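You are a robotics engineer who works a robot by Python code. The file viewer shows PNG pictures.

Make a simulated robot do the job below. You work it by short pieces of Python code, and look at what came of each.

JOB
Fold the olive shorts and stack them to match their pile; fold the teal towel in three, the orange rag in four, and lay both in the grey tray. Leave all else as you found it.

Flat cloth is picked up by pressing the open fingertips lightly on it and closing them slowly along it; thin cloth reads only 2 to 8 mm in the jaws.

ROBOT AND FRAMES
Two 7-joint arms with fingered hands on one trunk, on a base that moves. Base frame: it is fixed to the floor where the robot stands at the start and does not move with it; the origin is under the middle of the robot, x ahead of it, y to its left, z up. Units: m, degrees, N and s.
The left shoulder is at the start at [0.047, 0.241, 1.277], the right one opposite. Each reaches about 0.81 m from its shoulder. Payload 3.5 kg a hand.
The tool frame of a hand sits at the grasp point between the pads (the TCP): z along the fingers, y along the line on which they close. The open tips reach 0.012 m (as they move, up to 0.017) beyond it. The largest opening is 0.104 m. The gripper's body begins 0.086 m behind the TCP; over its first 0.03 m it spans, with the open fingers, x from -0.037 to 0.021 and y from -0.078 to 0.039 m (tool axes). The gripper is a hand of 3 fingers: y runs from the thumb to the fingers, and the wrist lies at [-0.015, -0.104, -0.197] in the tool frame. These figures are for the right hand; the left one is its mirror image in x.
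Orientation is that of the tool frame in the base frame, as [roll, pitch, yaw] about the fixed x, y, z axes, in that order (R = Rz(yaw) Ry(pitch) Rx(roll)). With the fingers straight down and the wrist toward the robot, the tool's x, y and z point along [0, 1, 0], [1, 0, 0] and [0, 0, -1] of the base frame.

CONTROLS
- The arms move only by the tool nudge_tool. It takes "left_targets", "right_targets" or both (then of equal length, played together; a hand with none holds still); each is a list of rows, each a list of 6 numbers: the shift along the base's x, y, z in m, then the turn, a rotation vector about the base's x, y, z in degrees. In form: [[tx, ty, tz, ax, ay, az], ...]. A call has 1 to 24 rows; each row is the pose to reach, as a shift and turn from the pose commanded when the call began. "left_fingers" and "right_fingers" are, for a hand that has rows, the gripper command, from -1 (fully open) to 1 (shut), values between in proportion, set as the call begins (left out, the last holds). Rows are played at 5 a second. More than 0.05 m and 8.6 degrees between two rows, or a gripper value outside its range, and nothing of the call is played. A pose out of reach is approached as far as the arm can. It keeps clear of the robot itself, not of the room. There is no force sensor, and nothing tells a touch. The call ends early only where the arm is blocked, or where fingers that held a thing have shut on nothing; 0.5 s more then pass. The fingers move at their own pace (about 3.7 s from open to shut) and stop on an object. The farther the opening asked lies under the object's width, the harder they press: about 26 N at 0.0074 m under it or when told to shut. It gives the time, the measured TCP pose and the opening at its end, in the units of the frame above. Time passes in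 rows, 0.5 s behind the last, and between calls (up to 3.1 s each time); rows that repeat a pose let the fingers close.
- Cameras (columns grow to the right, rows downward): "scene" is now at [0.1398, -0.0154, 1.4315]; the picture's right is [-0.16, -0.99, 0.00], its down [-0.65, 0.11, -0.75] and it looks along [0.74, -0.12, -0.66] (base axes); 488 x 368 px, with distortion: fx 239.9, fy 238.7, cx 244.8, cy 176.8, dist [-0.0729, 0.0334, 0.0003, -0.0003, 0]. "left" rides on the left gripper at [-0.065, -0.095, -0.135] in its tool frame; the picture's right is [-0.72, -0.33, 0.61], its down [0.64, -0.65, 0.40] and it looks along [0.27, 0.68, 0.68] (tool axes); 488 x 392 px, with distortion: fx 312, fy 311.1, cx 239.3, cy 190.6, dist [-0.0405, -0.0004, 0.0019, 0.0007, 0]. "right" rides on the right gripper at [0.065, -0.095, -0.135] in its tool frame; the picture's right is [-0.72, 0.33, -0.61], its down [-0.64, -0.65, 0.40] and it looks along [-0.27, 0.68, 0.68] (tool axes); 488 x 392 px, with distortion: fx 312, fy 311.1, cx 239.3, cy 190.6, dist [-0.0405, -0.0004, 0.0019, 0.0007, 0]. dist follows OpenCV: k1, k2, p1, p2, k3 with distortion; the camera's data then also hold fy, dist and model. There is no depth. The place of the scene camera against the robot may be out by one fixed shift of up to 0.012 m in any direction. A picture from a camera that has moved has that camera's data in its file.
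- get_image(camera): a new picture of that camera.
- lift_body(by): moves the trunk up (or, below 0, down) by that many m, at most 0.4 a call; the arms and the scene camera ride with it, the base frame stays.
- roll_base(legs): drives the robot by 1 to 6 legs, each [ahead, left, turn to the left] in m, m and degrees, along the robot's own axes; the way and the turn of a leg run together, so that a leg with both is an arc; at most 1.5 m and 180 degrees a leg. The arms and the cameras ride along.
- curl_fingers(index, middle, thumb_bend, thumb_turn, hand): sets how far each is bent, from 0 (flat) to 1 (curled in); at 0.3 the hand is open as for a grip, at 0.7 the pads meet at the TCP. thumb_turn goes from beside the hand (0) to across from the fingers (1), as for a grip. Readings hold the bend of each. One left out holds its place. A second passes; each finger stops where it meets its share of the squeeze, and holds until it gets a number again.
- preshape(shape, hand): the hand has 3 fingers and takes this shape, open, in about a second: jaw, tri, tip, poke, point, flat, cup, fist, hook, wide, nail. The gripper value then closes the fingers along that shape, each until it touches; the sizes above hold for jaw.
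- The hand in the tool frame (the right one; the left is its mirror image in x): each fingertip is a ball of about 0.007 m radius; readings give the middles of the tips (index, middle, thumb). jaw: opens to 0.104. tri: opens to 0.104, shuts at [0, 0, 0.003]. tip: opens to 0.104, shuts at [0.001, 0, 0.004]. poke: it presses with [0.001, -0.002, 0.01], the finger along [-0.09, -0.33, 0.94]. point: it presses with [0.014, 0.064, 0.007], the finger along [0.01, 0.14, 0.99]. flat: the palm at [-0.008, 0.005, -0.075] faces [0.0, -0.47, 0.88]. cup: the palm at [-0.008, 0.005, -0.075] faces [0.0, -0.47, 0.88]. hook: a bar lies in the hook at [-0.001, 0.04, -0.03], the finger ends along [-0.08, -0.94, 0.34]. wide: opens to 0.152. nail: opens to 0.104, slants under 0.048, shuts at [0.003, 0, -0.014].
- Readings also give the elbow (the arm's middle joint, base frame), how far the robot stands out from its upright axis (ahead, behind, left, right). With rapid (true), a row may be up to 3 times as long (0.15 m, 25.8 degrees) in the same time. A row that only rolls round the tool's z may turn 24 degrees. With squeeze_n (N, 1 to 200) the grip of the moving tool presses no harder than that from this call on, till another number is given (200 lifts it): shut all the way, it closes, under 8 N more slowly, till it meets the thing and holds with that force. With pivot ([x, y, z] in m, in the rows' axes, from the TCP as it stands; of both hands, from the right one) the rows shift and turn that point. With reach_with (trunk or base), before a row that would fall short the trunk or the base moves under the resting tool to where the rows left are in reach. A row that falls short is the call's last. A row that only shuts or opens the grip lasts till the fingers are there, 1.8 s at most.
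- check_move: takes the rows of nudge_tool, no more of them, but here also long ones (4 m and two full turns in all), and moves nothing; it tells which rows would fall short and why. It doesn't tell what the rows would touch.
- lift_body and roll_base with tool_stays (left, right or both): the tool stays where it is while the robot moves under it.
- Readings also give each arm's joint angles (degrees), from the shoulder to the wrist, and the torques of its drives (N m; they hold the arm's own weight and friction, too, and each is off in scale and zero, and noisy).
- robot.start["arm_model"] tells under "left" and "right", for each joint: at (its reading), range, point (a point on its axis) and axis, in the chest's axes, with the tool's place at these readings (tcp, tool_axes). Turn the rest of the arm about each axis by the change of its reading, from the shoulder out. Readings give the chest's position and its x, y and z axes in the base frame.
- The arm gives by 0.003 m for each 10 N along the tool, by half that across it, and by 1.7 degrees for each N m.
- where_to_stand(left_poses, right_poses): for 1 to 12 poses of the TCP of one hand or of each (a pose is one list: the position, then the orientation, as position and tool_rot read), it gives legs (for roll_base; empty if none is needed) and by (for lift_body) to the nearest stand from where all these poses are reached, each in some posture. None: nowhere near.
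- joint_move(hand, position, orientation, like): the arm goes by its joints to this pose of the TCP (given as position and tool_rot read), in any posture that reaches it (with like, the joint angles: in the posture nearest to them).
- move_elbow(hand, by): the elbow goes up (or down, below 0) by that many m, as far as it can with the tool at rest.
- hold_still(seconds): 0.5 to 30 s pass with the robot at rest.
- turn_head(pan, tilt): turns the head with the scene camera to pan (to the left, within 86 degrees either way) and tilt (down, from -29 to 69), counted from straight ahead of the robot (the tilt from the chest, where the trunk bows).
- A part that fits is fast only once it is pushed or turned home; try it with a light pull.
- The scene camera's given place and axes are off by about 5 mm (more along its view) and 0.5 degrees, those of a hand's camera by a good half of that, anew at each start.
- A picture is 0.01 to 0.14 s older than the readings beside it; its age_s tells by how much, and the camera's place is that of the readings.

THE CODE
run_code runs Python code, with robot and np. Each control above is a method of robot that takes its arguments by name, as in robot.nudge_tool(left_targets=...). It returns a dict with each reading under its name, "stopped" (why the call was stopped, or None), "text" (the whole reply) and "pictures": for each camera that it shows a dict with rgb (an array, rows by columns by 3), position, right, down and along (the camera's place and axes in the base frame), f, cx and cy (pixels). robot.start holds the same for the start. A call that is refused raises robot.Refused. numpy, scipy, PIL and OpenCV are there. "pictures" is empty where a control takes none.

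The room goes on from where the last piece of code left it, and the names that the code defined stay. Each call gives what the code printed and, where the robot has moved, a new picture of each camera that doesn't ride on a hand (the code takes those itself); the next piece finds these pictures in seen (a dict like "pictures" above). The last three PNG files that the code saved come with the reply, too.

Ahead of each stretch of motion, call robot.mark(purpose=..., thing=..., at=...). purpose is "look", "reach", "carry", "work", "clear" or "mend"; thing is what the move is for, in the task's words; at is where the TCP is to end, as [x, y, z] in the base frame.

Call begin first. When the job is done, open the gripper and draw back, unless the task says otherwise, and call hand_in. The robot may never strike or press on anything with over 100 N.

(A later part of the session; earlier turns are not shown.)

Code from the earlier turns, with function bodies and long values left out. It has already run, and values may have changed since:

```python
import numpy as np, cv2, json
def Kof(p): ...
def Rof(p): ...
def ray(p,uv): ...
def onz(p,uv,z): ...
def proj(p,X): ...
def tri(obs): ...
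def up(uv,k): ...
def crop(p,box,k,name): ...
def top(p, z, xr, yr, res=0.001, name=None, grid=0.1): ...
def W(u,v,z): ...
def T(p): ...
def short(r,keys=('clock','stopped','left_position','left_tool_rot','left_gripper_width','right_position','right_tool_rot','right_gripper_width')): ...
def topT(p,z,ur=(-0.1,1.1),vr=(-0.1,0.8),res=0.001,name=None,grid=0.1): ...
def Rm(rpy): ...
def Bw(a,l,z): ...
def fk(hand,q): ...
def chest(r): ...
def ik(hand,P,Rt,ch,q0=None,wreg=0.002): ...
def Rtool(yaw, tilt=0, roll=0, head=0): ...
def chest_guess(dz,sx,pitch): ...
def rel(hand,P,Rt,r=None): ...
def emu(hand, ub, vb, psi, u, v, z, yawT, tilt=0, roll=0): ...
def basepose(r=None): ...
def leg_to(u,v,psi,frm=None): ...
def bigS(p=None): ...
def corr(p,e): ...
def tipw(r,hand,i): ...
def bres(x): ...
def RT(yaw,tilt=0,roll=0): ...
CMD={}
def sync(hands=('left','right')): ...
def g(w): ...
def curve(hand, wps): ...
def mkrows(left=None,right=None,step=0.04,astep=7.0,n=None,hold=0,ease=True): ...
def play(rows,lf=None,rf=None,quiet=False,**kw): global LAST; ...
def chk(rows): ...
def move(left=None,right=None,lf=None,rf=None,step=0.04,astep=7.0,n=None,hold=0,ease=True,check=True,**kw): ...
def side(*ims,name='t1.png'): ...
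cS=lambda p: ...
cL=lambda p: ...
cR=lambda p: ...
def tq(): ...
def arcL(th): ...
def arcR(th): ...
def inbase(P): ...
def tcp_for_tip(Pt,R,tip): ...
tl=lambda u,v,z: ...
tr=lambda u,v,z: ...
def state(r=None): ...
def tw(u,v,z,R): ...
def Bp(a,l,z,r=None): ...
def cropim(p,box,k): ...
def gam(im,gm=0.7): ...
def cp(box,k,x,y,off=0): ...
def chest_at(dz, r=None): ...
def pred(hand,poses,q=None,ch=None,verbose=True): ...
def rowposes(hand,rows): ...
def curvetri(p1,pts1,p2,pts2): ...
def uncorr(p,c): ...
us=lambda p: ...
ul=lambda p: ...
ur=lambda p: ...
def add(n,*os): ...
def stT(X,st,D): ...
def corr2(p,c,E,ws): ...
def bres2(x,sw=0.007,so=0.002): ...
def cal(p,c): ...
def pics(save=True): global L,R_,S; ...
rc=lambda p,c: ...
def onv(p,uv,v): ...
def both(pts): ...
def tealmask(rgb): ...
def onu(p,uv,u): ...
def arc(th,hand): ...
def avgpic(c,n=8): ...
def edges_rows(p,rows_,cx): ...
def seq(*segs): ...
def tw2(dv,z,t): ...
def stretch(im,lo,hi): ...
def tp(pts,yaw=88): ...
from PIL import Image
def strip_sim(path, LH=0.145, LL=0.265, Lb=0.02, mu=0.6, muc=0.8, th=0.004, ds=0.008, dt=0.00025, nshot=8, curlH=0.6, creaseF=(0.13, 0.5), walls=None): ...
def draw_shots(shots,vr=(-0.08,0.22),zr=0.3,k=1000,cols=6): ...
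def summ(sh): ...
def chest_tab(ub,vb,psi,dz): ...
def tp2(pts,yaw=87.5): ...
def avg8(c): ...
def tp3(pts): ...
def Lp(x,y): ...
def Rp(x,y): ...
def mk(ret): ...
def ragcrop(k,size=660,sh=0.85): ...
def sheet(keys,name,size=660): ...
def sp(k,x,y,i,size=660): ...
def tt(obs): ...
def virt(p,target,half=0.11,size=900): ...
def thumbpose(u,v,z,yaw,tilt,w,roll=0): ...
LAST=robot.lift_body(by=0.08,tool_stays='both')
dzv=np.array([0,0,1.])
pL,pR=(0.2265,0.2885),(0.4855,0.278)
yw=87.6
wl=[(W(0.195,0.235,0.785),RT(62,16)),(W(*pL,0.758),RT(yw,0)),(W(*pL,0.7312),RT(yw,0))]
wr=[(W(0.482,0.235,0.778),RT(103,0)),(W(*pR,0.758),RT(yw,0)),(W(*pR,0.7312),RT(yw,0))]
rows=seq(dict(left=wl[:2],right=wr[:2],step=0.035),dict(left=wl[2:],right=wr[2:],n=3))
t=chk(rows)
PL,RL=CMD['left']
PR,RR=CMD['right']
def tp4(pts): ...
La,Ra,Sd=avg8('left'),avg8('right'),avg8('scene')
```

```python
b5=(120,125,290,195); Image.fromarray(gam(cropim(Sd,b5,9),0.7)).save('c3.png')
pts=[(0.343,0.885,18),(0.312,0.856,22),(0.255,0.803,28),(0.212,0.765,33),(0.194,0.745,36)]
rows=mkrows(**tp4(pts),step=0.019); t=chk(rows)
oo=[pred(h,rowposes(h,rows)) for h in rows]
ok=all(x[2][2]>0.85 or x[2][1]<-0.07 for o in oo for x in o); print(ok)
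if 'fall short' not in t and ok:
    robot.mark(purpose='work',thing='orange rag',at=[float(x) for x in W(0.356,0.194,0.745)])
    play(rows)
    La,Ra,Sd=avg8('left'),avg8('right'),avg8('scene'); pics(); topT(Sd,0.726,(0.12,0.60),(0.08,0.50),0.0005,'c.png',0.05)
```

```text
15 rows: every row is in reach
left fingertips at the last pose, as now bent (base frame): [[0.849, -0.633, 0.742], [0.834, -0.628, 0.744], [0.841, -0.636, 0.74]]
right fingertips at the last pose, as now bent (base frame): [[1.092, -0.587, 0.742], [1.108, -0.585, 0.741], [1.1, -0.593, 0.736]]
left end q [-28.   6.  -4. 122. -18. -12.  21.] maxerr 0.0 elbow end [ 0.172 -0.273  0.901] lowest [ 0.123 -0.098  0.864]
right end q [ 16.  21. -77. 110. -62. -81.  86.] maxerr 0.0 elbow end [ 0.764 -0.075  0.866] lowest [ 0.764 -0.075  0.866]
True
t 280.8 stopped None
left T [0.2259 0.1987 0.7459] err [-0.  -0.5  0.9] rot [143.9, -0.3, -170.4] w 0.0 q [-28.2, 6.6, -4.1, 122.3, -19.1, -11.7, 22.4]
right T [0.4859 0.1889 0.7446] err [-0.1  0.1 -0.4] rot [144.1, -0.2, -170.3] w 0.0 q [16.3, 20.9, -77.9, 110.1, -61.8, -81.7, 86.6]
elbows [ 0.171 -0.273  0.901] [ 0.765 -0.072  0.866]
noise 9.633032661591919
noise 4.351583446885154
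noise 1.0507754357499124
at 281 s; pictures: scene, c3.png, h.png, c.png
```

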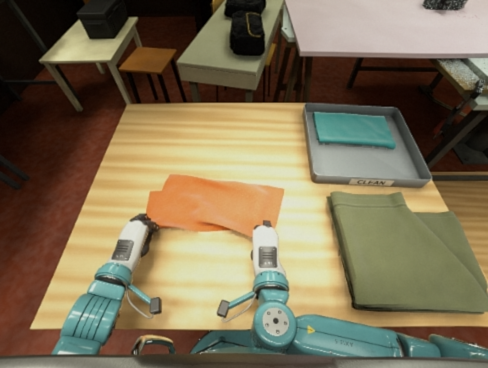

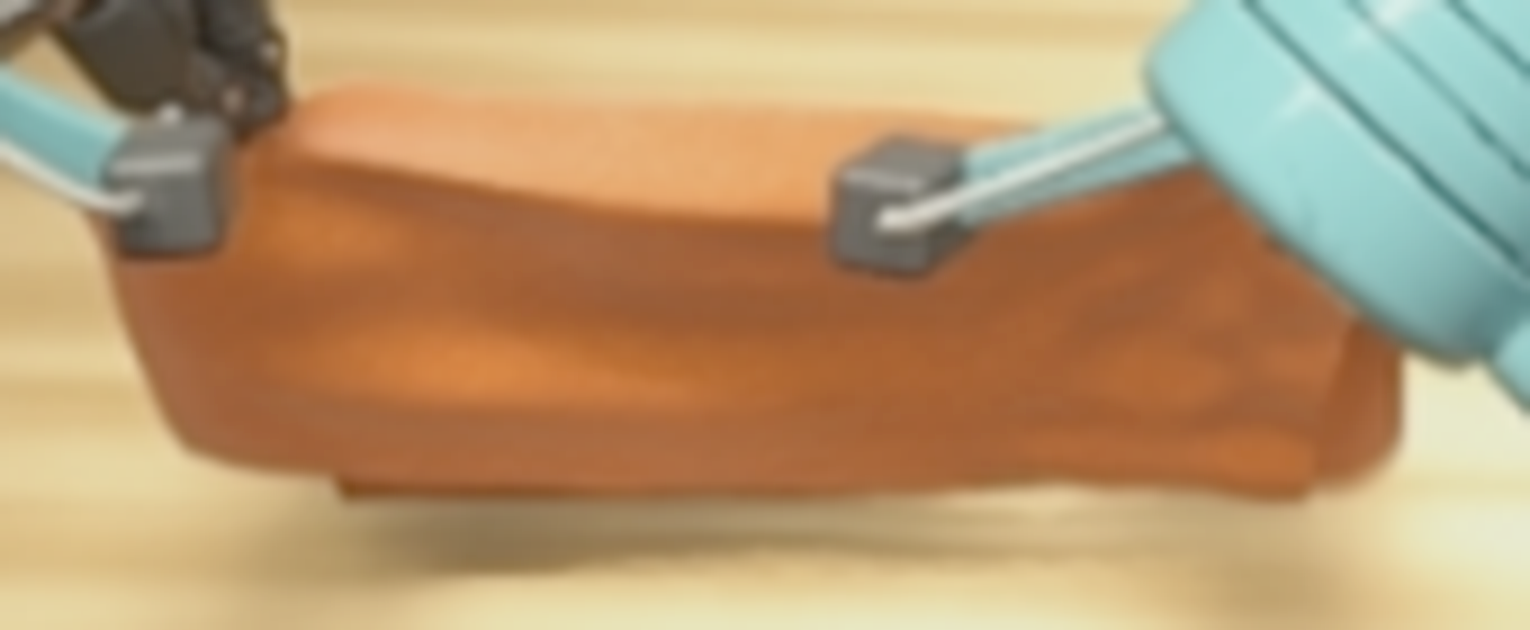

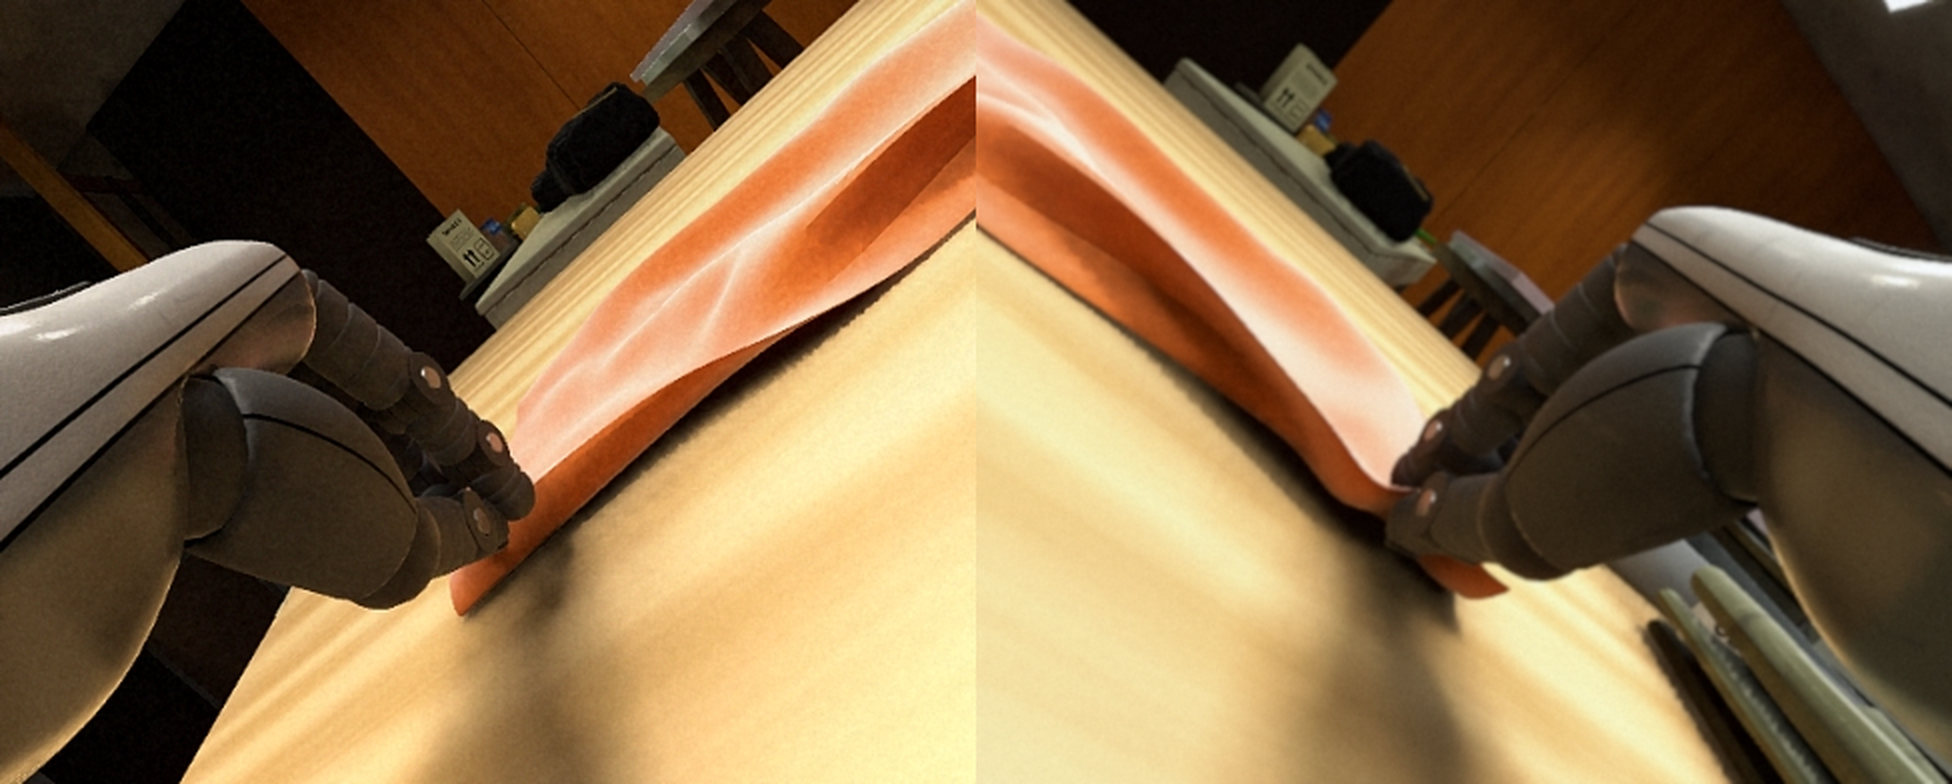

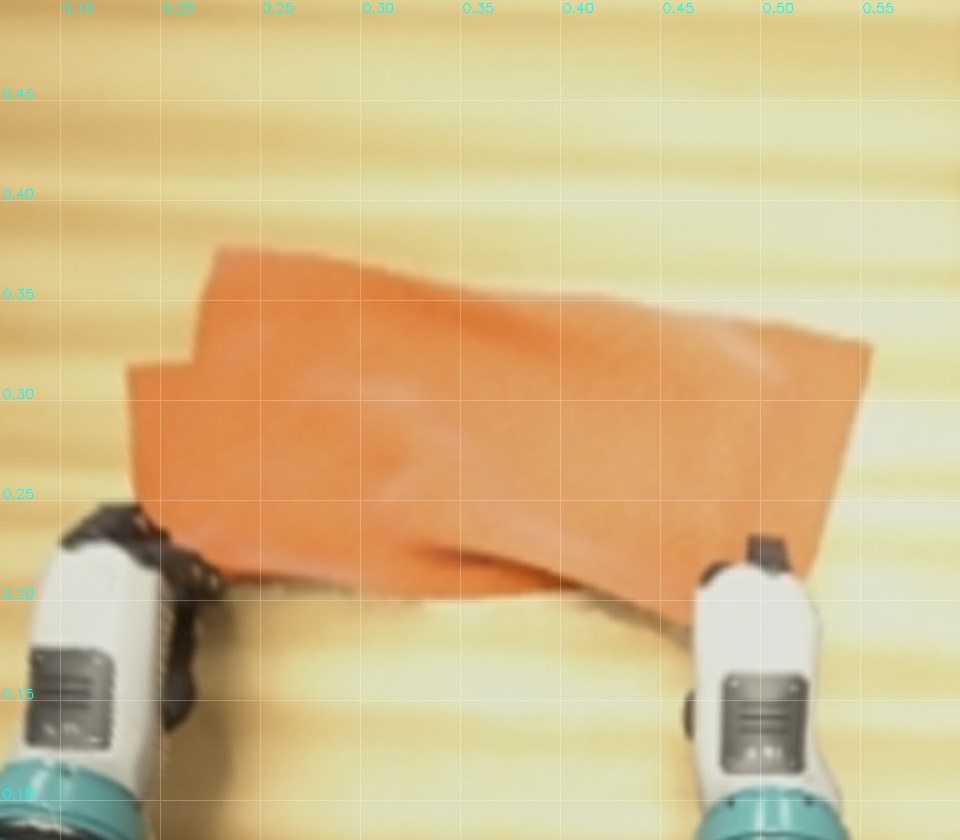

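```python
PL,RL=CMD['left']; PR,RR=CMD['right']; bk=-W(0,1,0)+W(0,0,0)
qL=(W(0.2525,0.3445,0.757),RT(100,0)); qR=(W(0.5295,0.301,0.757),RT(74,0))
rows=seq(dict(left=[(PL+0.002*dzv,RL)],right=[(PR+0.003*dzv,RR)],n=1,hold=3,ease=False),
         dict(left=[(PL+0.018*bk+0.008*dzv,RL),(PL+0.015*bk+0.04*dzv,RT(90,30)),(W(0.24,0.28,0.79),RT(95,12)),qL],
              right=[(PR+0.022*bk+0.008*dzv,RR),(PR+0.018*bk+0.04*dzv,RT(85,30)),(W(0.51,0.25,0.79),RT(78,12)),qR],step=0.03))
t=chk(rows); oo=[pred(h,rowposes(h,rows)) for h in rows]
if 'fall short' not in t:
    robot.mark(purpose='mend',thing='orange rag',at=[float(x) for x in (qL[0]+qR[0])/2])
    play(rows,lf=g(0.029),rf=g(0.029))
    La,Ra,Sd=avg8('left'),avg8('right'),avg8('scene'); pics(); topT(Sd,0.725,(0.12,0.60),(0.08,0.50),0.0005,'c.png',0.05)
```

```text
14 rows: right hand would fall short: row 6, 7, 8, 9 (row 6: the arm would meet the robot's body; short by 0.015 m and 2.0 degrees; another posture of the arm reaches the last pose; with reach_with the robot looks for a place from which the rows are in reach)
left fingertips at the last pose, as now bent (base frame): [[0.845, -0.482, 0.754], [0.825, -0.485, 0.752], [0.835, -0.49, 0.756]]
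right fingertips at the last pose, as now bent (base frame): [[1.111, -0.468, 0.753], [1.128, -0.47, 0.754], [1.117, -0.48, 0.753]]
left end q [ 21.  -1.  -9. 103. -11. -79.  17.] maxerr 0.0 elbow end [ 0.215 -0.023  0.866] lowest [ 0.198 -0.091  0.853]
right end q [ 30.  10. -45. 103. -11. -93.  59.] maxerr 0.0 elbow end [0.715 0.014 0.882] lowest [ 0.752 -0.075  0.863]
at 281 s; pictures: scene
```

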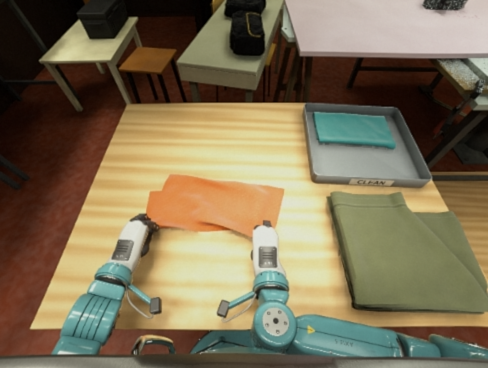

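```python
rows=seq(dict(left=[(PL+0.002*dzv,RL)],right=[(PR+0.003*dzv,RR)],n=1,hold=3,ease=False),
         dict(left=[(PL+0.010*bk+0.012*dzv,RT(89,28)),(PL+0.004*bk+0.04*dzv,RT(91,20)),(W(0.24,0.28,0.79),RT(95,8)),qL],
              right=[(PR+0.012*bk+0.012*dzv,RT(89,26)),(PR+0.006*bk+0.04*dzv,RT(87,17)),(W(0.51,0.25,0.79),RT(80,6)),qR],step=0.03))
t=chk(rows); oo=[pred(h,rowposes(h,rows)) for h in rows]
if 'fall short' not in t:
    robot.mark(purpose='mend',thing='orange rag',at=[float(x) for x in (qL[0]+qR[0])/2])
    play(rows,lf=g(0.029),rf=g(0.029))
    La,Ra,Sd=avg8('left'),avg8('right'),avg8('scene'); pics(); topT(Sd,0.725,(0.12,0.60),(0.08,0.50),0.0005,'c.png',0.05)
```

```text
14 rows: right hand would fall short: row 7, 8 (row 7: the arm would meet the robot's body; short by 0.02 m and 6.0 degrees; another posture of the arm reaches the last pose; with reach_with the robot looks for a place from which the rows are in reach)
left fingertips at the last pose, as now bent (base frame): [[0.845, -0.482, 0.754], [0.825, -0.485, 0.752], [0.835, -0.49, 0.756]]
right fingertips at the last pose, as now bent (base frame): [[1.111, -0.468, 0.753], [1.128, -0.47, 0.754], [1.117, -0.48, 0.753]]
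left end q [ 21.  -0. -10. 103. -10. -79.  19.] maxerr 0.0 elbow end [ 0.208 -0.022  0.866] lowest [ 0.174 -0.123  0.854]
right end q [ 31.  11. -46. 103. -10. -93.  60.] maxerr 0.0 elbow end [0.719 0.018 0.884] lowest [ 0.765 -0.072  0.867]
at 281 s; pictures: scene
```

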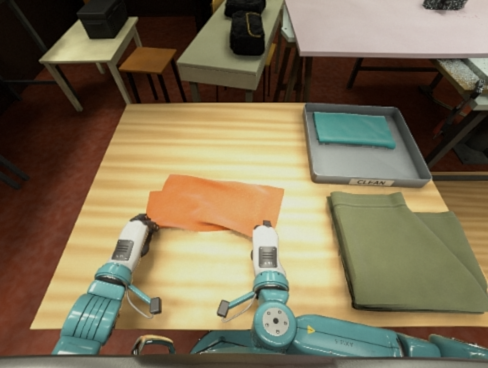

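```python
def mkpath(y1,y2,y3):
    return seq(dict(left=[(PL+0.002*dzv,RL)],right=[(PR+0.003*dzv,RR)],n=1,hold=3,ease=False),
         dict(left=[(PL+0.006*bk+0.014*dzv,RT(89,30)),(PL-0.008*bk+0.036*dzv,RT(91,23)),(W(0.24,0.28,0.785),RT(95,10)),qL],
              right=[(PR+0.008*bk+0.014*dzv,RT(y1,29)),(PR-0.008*bk+0.036*dzv,RT(y2,22)),(W(0.515,0.258,0.785),RT(y3,9)),qR],step=0.03))
for ys in [(90,91,84),(93,97,88),(96,104,92)]:
    rows=mkpath(*ys); t=chk(rows)
    if 'fall short' not in t: break
if 'fall short' not in t:
    oo=[pred(h,rowposes(h,rows)) for h in rows]
    robot.mark(purpose='mend',thing='orange rag',at=[float(x) for x in (qL[0]+qR[0])/2])
    play(rows,lf=g(0.029),rf=g(0.029))
    La,Ra,Sd=avg8('left'),avg8('right'),avg8('scene'); pics(); topT(Sd,0.725,(0.12,0.60),(0.08,0.50),0.0005,'c.png',0.05)
```

```text
13 rows: every row is in reach
left fingertips at the last pose, as now bent (base frame): [[0.845, -0.482, 0.754], [0.825, -0.485, 0.752], [0.835, -0.49, 0.756]]
right fingertips at the last pose, as now bent (base frame): [[1.111, -0.468, 0.753], [1.128, -0.47, 0.754], [1.117, -0.48, 0.753]]
left end q [ 21.  -1.  -9. 103. -11. -79.  18.] maxerr 0.0 elbow end [ 0.211 -0.023  0.866] lowest [ 0.19  -0.092  0.854]
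right end q [ 34.  12. -49. 103.  -7. -94.  63.] maxerr 0.0 elbow end [0.728 0.026 0.89 ] lowest [ 0.765 -0.072  0.867]
t 283.9 stopped None
left T [0.2527 0.3441 0.7578] err [ 0.3 -0.4  0.8] rot [180.0, 0.0, -158.0] w 0.028 q [24.9, 12.3, -21.5, 102.8, -2.6, -80.9, 32.8]
right T [0.5296 0.3011 0.7573] err [0.1 0.1 0.3] rot [-179.8, 0.2, 176.1] w 0.0299 q [33.3, 12.1, -48.7, 103.2, -7.4, -93.7, 62.8]
elbows [ 0.149 -0.008  0.876] [0.726 0.026 0.889]
noise 5.794532657500549
noise 2.2635305013943796
noise 1.048978350726037
at 284 s; pictures: scene, h.png, c.png
```

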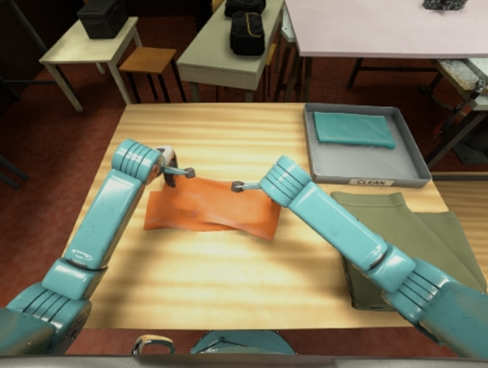

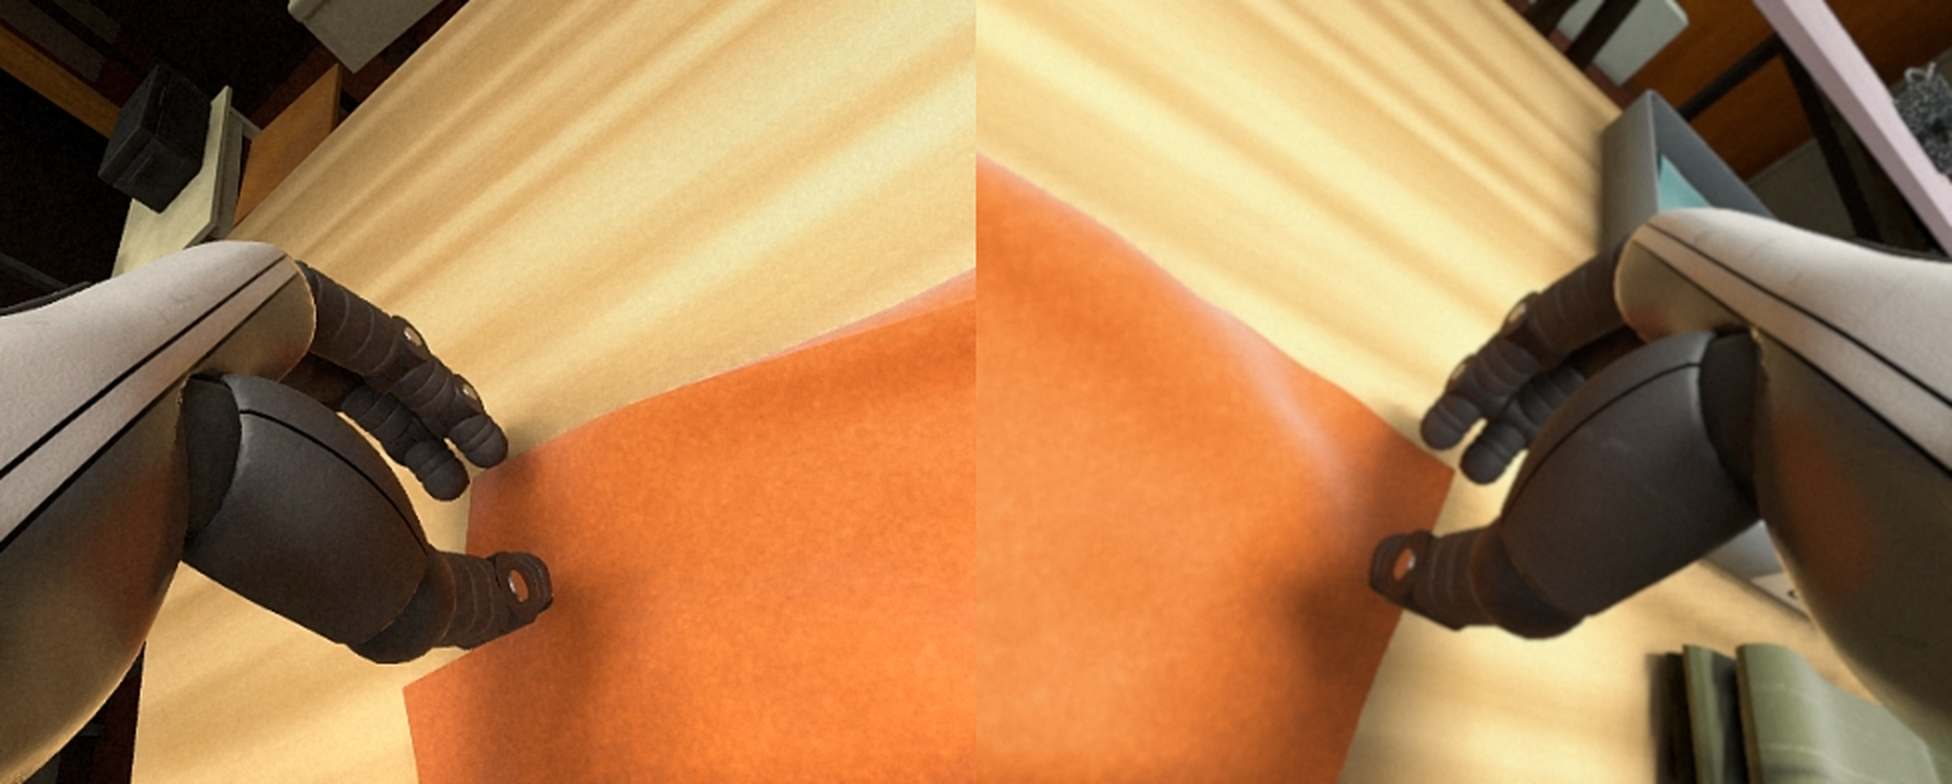

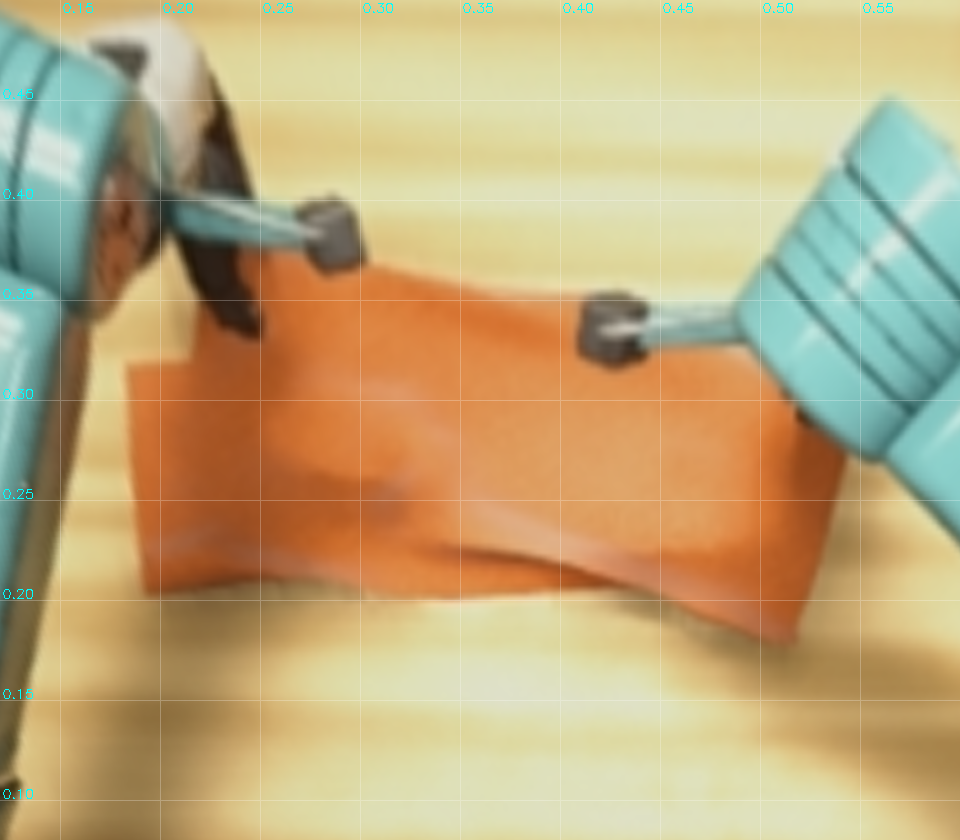

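```python
for p in [(472,477),(560,438),(466,550),(403,689),(470,652)]: print('L',T(onz(La,up(p,2),0.7225)).round(4))
for p in [(1454,471),(1380,415),(1300,360),(1430,535),(1395,640),(1340,780)]: print('R',T(onz(Ra,up((p[0]-976,p[1]),2),0.7225)).round(4))
for h in ('left','right'):
    print(h,[T(np.array(LAST[h+'_position'])+Rm(LAST[h+'_tool_rot'])@np.array(x)).round(4) for x in LAST[h+'_fingertips']])
iL,kL,fL=virt(La,W(0.25,0.33,0.725),half=0.07); iR,kR,fR=virt(Ra,W(0.515,0.30,0.725),half=0.07)
def st(im):
    a=im.astype(float); gch=a.mean(2); lo,hi=np.percentile(gch,[15,95]); return np.clip((a-lo*0.6)*255/(hi*1.3-lo*0.6),0,255).astype(np.uint8)
side(st(iL),st(iR),name='c.png')
```

```text
L [0.2283 0.3794 0.7225]
L [0.2663 0.3748 0.7225]
L [0.2193 0.3543 0.7225]
L [0.1827 0.3192 0.7225]
L [0.213  0.3214 0.7225]
R [0.559  0.332  0.7225]
R [0.525  0.3399 0.7225]
R [0.4922 0.3455 0.7225]
R [0.5525 0.3052 0.7225]
R [0.5453 0.2697 0.7225]
R [0.5353 0.2323 0.7225]
left [array([0.255 , 0.3665, 0.7544]), array([0.2388, 0.3644, 0.7536]), array([0.2543, 0.3225, 0.7552])]
right [array([0.5296, 0.3227, 0.7537]), array([0.5468, 0.3196, 0.7534]), array([0.5235, 0.2788, 0.7545])]
at 284 s; pictures: c.png
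```

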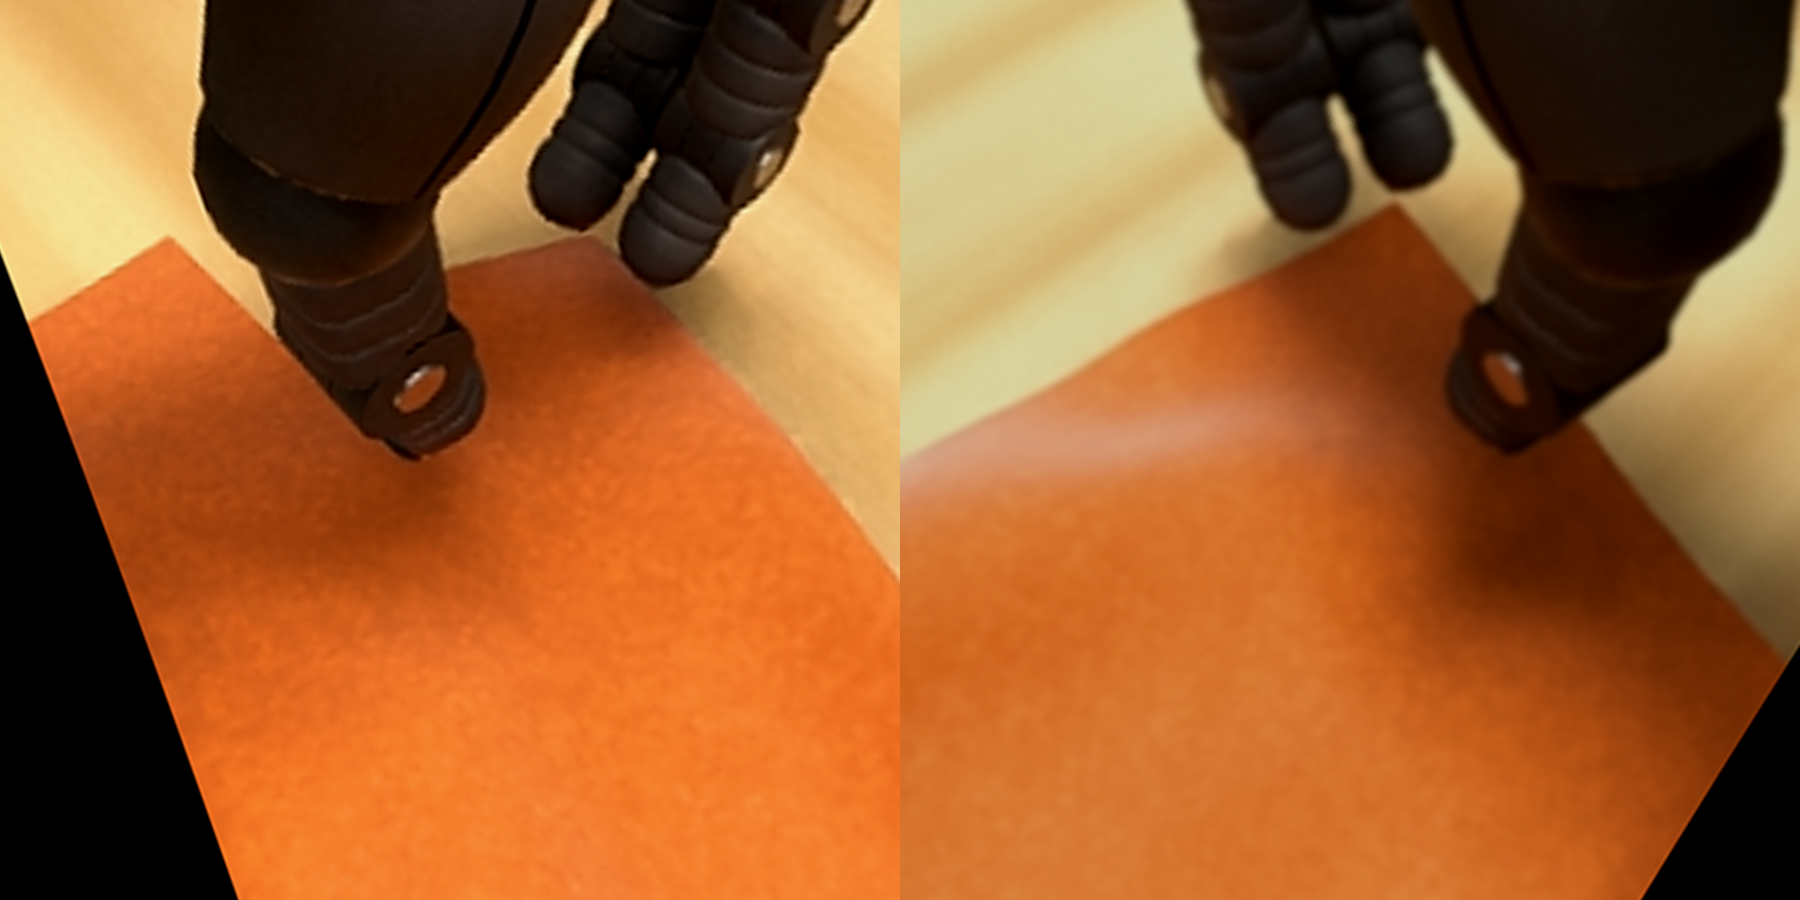

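```python
qL=(W(0.2520,0.3455,0.7308),RT(100,0)); qR=(W(0.5325,0.305,0.7302),RT(74,0))
robot.mark(purpose='reach',thing='orange rag',at=[float(x) for x in (qL[0]+qR[0])/2])
move(left=[qL],right=[qR],n=3,hold=1)
move(left=[qL],right=[qR],n=1,hold=6,lf=1.0,rf=1.0); tq()
La,Ra=avg8('left'),avg8('right')
iL,kL,fL=virt(La,W(0.25,0.34,0.73),half=0.06); iR,kR,fR=virt(Ra,W(0.53,0.30,0.73),half=0.06)
side(gam(iL,0.8),gam(iR,0.8),name='c.png')
```

```text
t 285.2 stopped None
left T [0.2522 0.3458 0.7345] err [0.1 0.3 3.7] rot [179.6, 0.0, -158.0] w 0.0282 q [23.7, 12.0, -21.8, 99.0, -3.6, -76.0, 33.4]
right T [0.5323 0.3049 0.7327] err [-0.2 -0.1  2.5] rot [-179.8, 0.0, 176.1] w 0.0304 q [32.2, 12.2, -48.8, 99.1, -8.2, -88.7, 63.7]
elbows [ 0.151 -0.013  0.874] [0.727 0.02  0.887]
t 288.6 stopped None
left T [0.2539 0.3454 0.7341] err [1.9 0.3 3.3] rot [179.7, 0.1, -158.0] w 0.0 q [23.7, 11.8, -21.9, 99.0, -3.6, -76.0, 33.5]
right T [0.5321 0.3051 0.733 ] err [-0.4  0.1  2.8] rot [-180.0, -0.1, 176.1] w 0.0 q [32.1, 12.3, -48.9, 99.2, -8.3, -88.6, 63.8]
elbows [ 0.151 -0.013  0.874] [0.727 0.02  0.887]
left [[-0.0062, 0.0002, 0.0038], [0.0123, 0.0027, 0.0028], [0.0029, -0.0061, 0.0034]] [0.71, 0.71, 0.7, 1.0] [6.95, 1.86, 2.18, 2.58, -0.7, -0.14, -0.16]
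right [[0.0068, 0.0047, 0.0049], [-0.0102, 0.0013, 0.0041], [0.0008, -0.0067, 0.0037]] [0.7, 0.71, 0.7, 1.0] [5.42, -0.22, 2.7, 2.83, -0.22, -0.07, -0.02]
noise 3.5240539802626736
noise 7.000846610855742
at 289 s; pictures: scene, c.png
```

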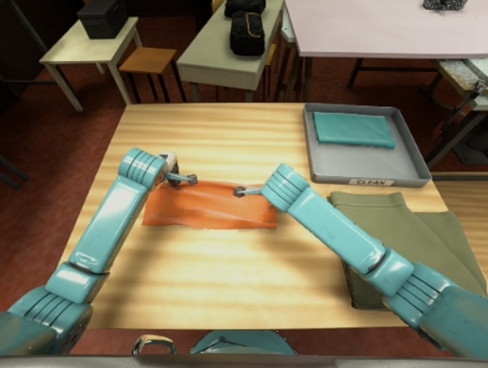

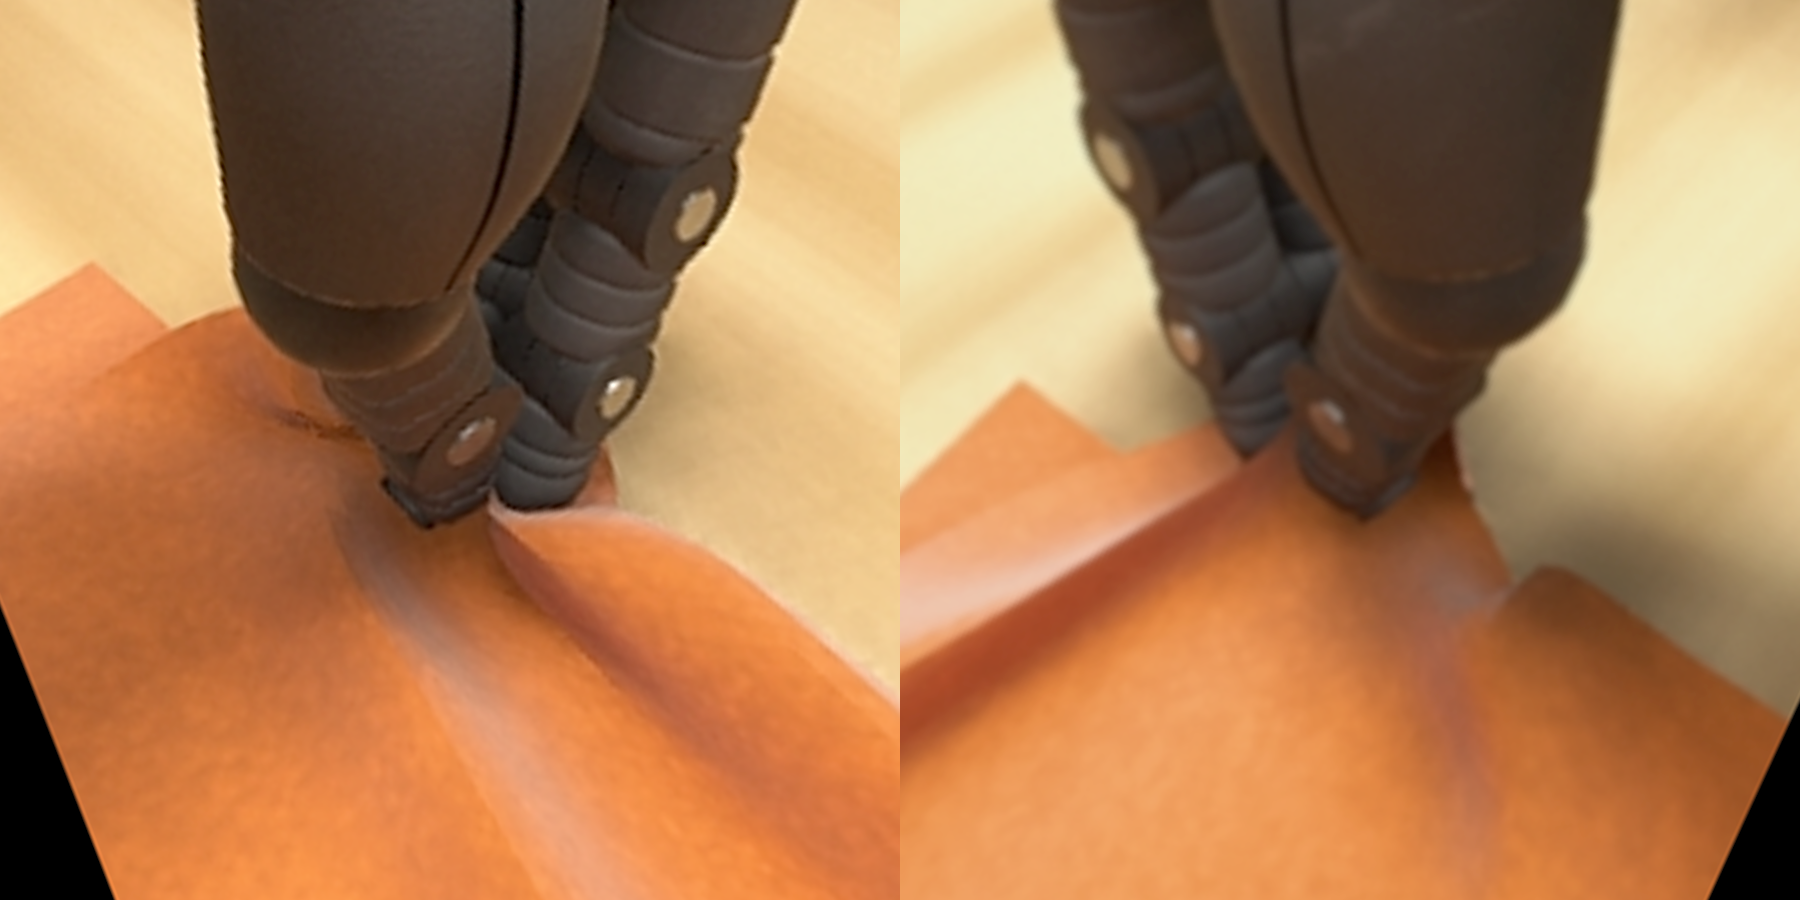

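```python
wl=[(W(0.251,0.343,0.78),RT(99,0)),(W(0.246,0.355,0.90),RT(96,5)),(W(0.24,0.42,1.04),RT(94,12))]
wr=[(W(0.530,0.308,0.78),RT(75,0)),(W(0.525,0.342,0.90),RT(79,5)),(W(0.519,0.42,1.04),RT(82,12))]
rows=mkrows(left=wl,right=wr,step=0.028); t=chk(rows)
for h in rows: pred(h,rowposes(h,rows))
if 'fall short' not in t:
    robot.mark(purpose='work',thing='orange rag',at=[float(x) for x in W(0.38,0.42,1.04)])
    play(rows)
    La,Ra,Sd=avg8('left'),avg8('right'),avg8('scene'); pics(); bigS()
```

```text
15 rows: every row is in reach
left fingertips at the last pose, as now bent (base frame): [[0.816, -0.413, 1.038], [0.797, -0.415, 1.038], [0.809, -0.421, 1.036]]
right fingertips at the last pose, as now bent (base frame): [[1.076, -0.35, 1.036], [1.092, -0.353, 1.036], [1.082, -0.362, 1.035]]
left end q [  59.   11.  -15.  106.    8. -105.   20.] maxerr 0.0 elbow end [0.153 0.133 0.985] lowest [ 0.15  -0.012  0.875]
right end q [  69.    3.  -37.   97.    4. -107.   43.] maxerr 0.0 elbow end [0.684 0.159 1.022] lowest [0.727 0.022 0.888]
t 292.0 stopped None
left T [0.2404 0.4198 1.0402] err [ 0.5 -0.1  0.2] rot [168.2, -0.1, -163.8] w 0.0 q [60.5, 14.0, -18.4, 106.5, 11.3, -104.8, 23.7]
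right T [0.5192 0.4201 1.04  ] err [0.2 0.1 0. ] rot [167.9, 0.0, -176.3] w 0.0 q [77.9, 12.3, -50.9, 97.1, 18.9, -104.8, 56.9]
elbows [0.139 0.135 0.991] [0.727 0.173 1.062]
noise 4.851810178587856
noise 5.3003312350397636
noise 1.5790664000366164
at 293 s; pictures: scene, h.png, s1.png
```

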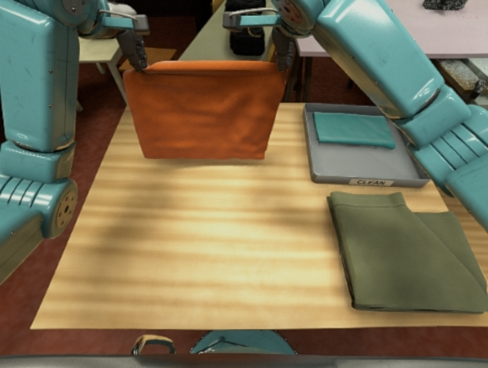

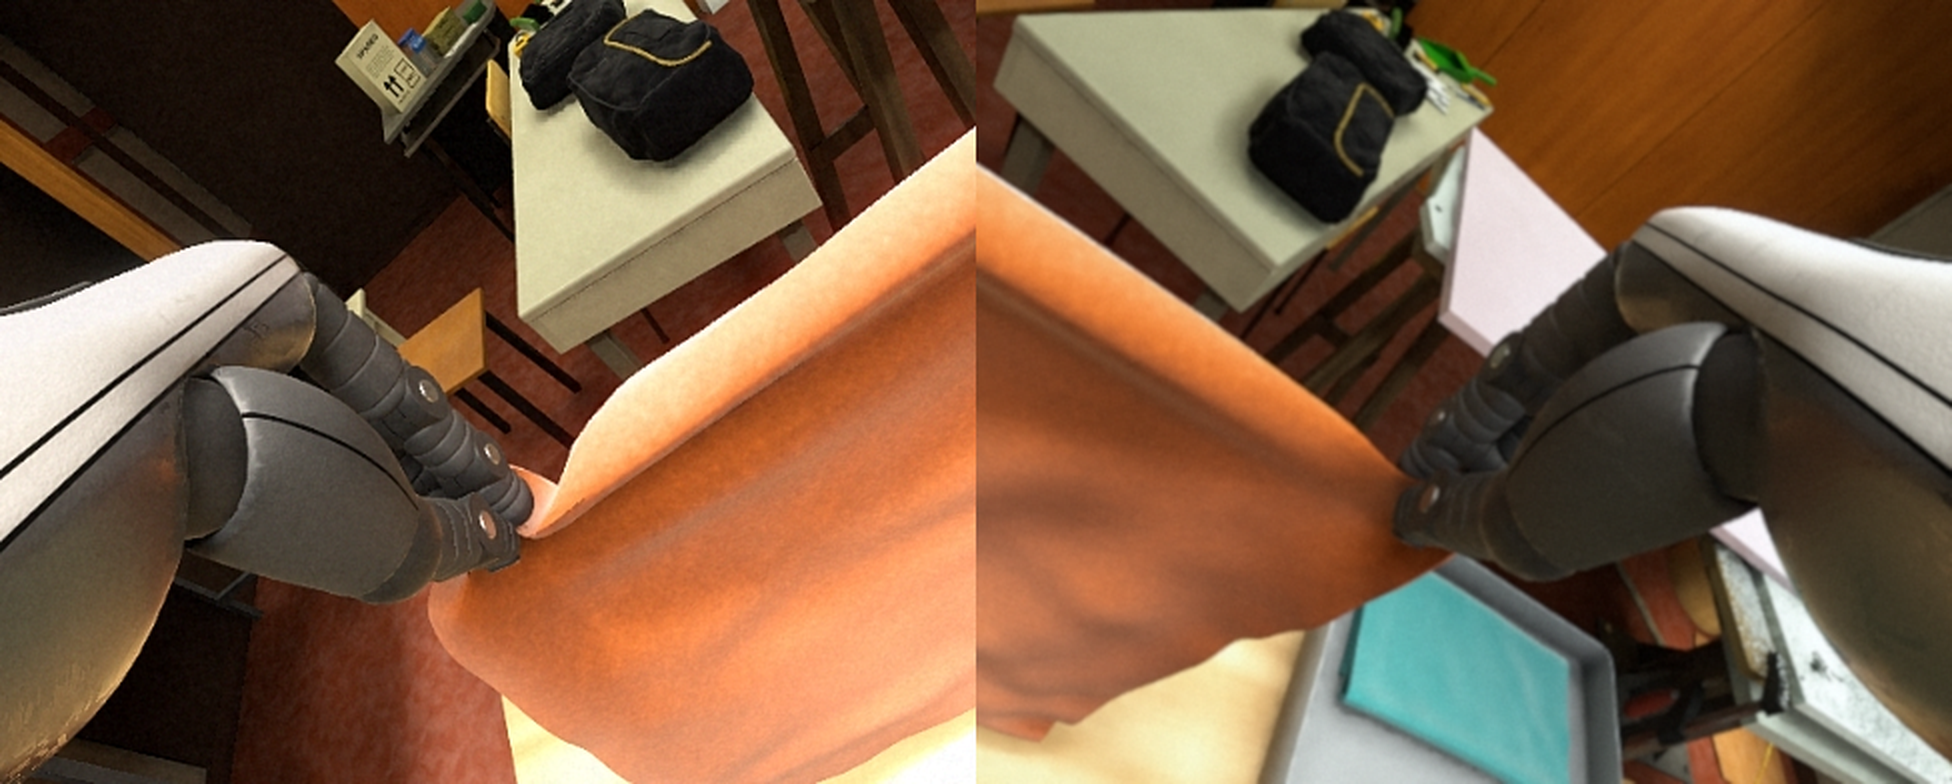

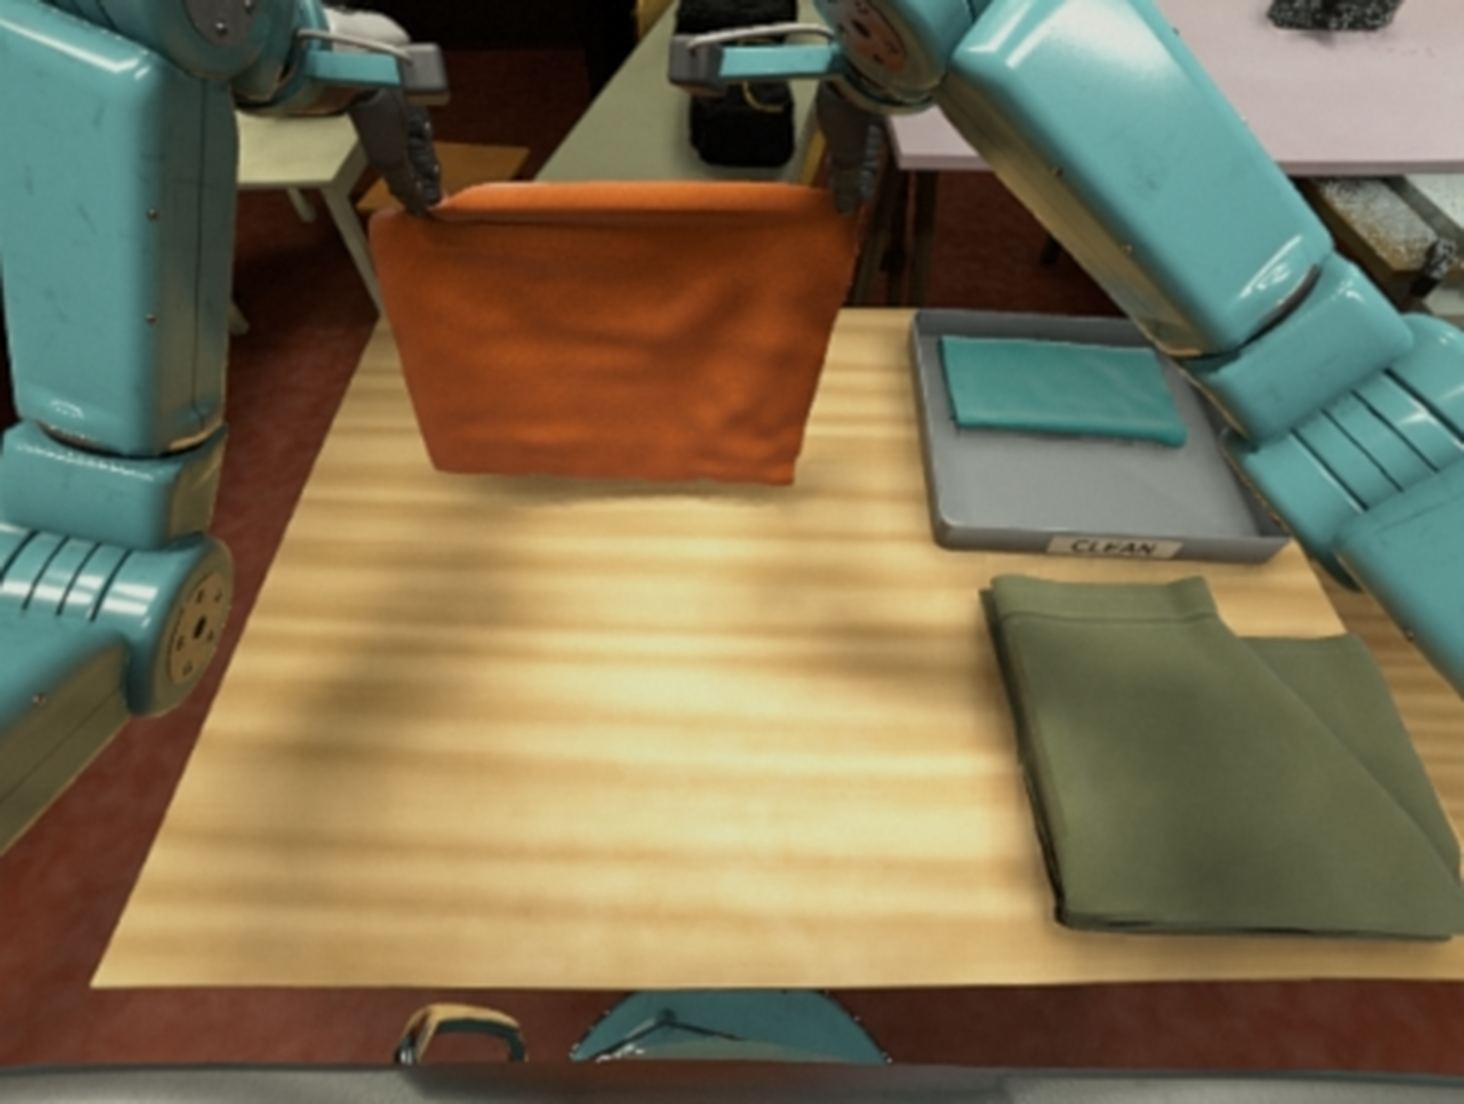

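```python
b5=(110,45,300,175); Image.fromarray(gam(cropim(Sd,b5,8),0.7)).save('c3.png')
for nm,p in [('BL',(437,471)),('BM',(620,478)),('BR',(792,485)),('hem',(620,182))]:
    print(nm,[onv(Sd,up(p,3),v).round(3) for v in (0.40,0.42,0.44)])
allsh=[]
p=[(0,-0.01,0.32,-10),(0.4,0.01,0.29,-8),(2.0,0.172,0.16,0),(2.3,0.172,0.16,0),(2.8,0.135,0.15,0),(3.4,0.085,0.115,0),(4.0,0.045,0.068,0),(4.5,0.03,0.035,0),(4.8,0.031,0.015,0),(5.0,0.031,0.015,0)]
for kw in [dict(Lb=0.012,mu=0.55,muc=1.2),dict(Lb=0.016,mu=0.55,muc=1.2),dict(Lb=0.014,mu=0.75,muc=1.2)]:
    sh=strip_sim(p,nshot=20,LH=0.029,LL=0.307,creaseF=(0.14,0.1),curlH=0,th=0.003,**kw); print(kw,sh[8][1][-1].round(3),summ(sh)); allsh+=[sh[i] for i in (8,10,13,15,17,19)]
draw_shots(allsh,zr=0.18).save('sim.png')
```

```text
BL [array([0.167, 0.4  , 0.776]), array([0.154, 0.42 , 0.752]), array([0.141, 0.44 , 0.728])]
BM [array([0.339, 0.4  , 0.766]), array([0.334, 0.42 , 0.741]), array([0.329, 0.44 , 0.717])]
BR [array([0.501, 0.4  , 0.756]), array([0.504, 0.42 , 0.731]), array([0.506, 0.44 , 0.706])]
hem [array([0.376, 0.4  , 1.057]), array([0.373, 0.42 , 1.046]), array([0.369, 0.44 , 1.035])]
{'Lb': 0.012, 'mu': 0.55, 'muc': 1.2} [-0.013  0.001] {'tcp': np.float64(0.03), 'Fedge': np.float64(-0.014), 'Hedge': array([0.021, 0.007]), 'fold': np.float64(0.135), 'top': np.float64(0.012)}
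{'Lb': 0.016, 'mu': 0.55, 'muc': 1.2} [-0.007  0.001] {'tcp': np.float64(0.03), 'Fedge': np.float64(-0.005), 'Hedge': array([0.022, 0.002]), 'fold': np.float64(0.145), 'top': np.float64(0.015)}
{'Lb': 0.014, 'mu': 0.75, 'muc': 1.2} [-0.007  0.001] {'tcp': np.float64(0.03), 'Fedge': np.float64(-0.007), 'Hedge': array([0.023, 0.012]), 'fold': np.float64(0.139), 'top': np.float64(0.013)}
at 293 s; pictures: c3.png, sim.png
```

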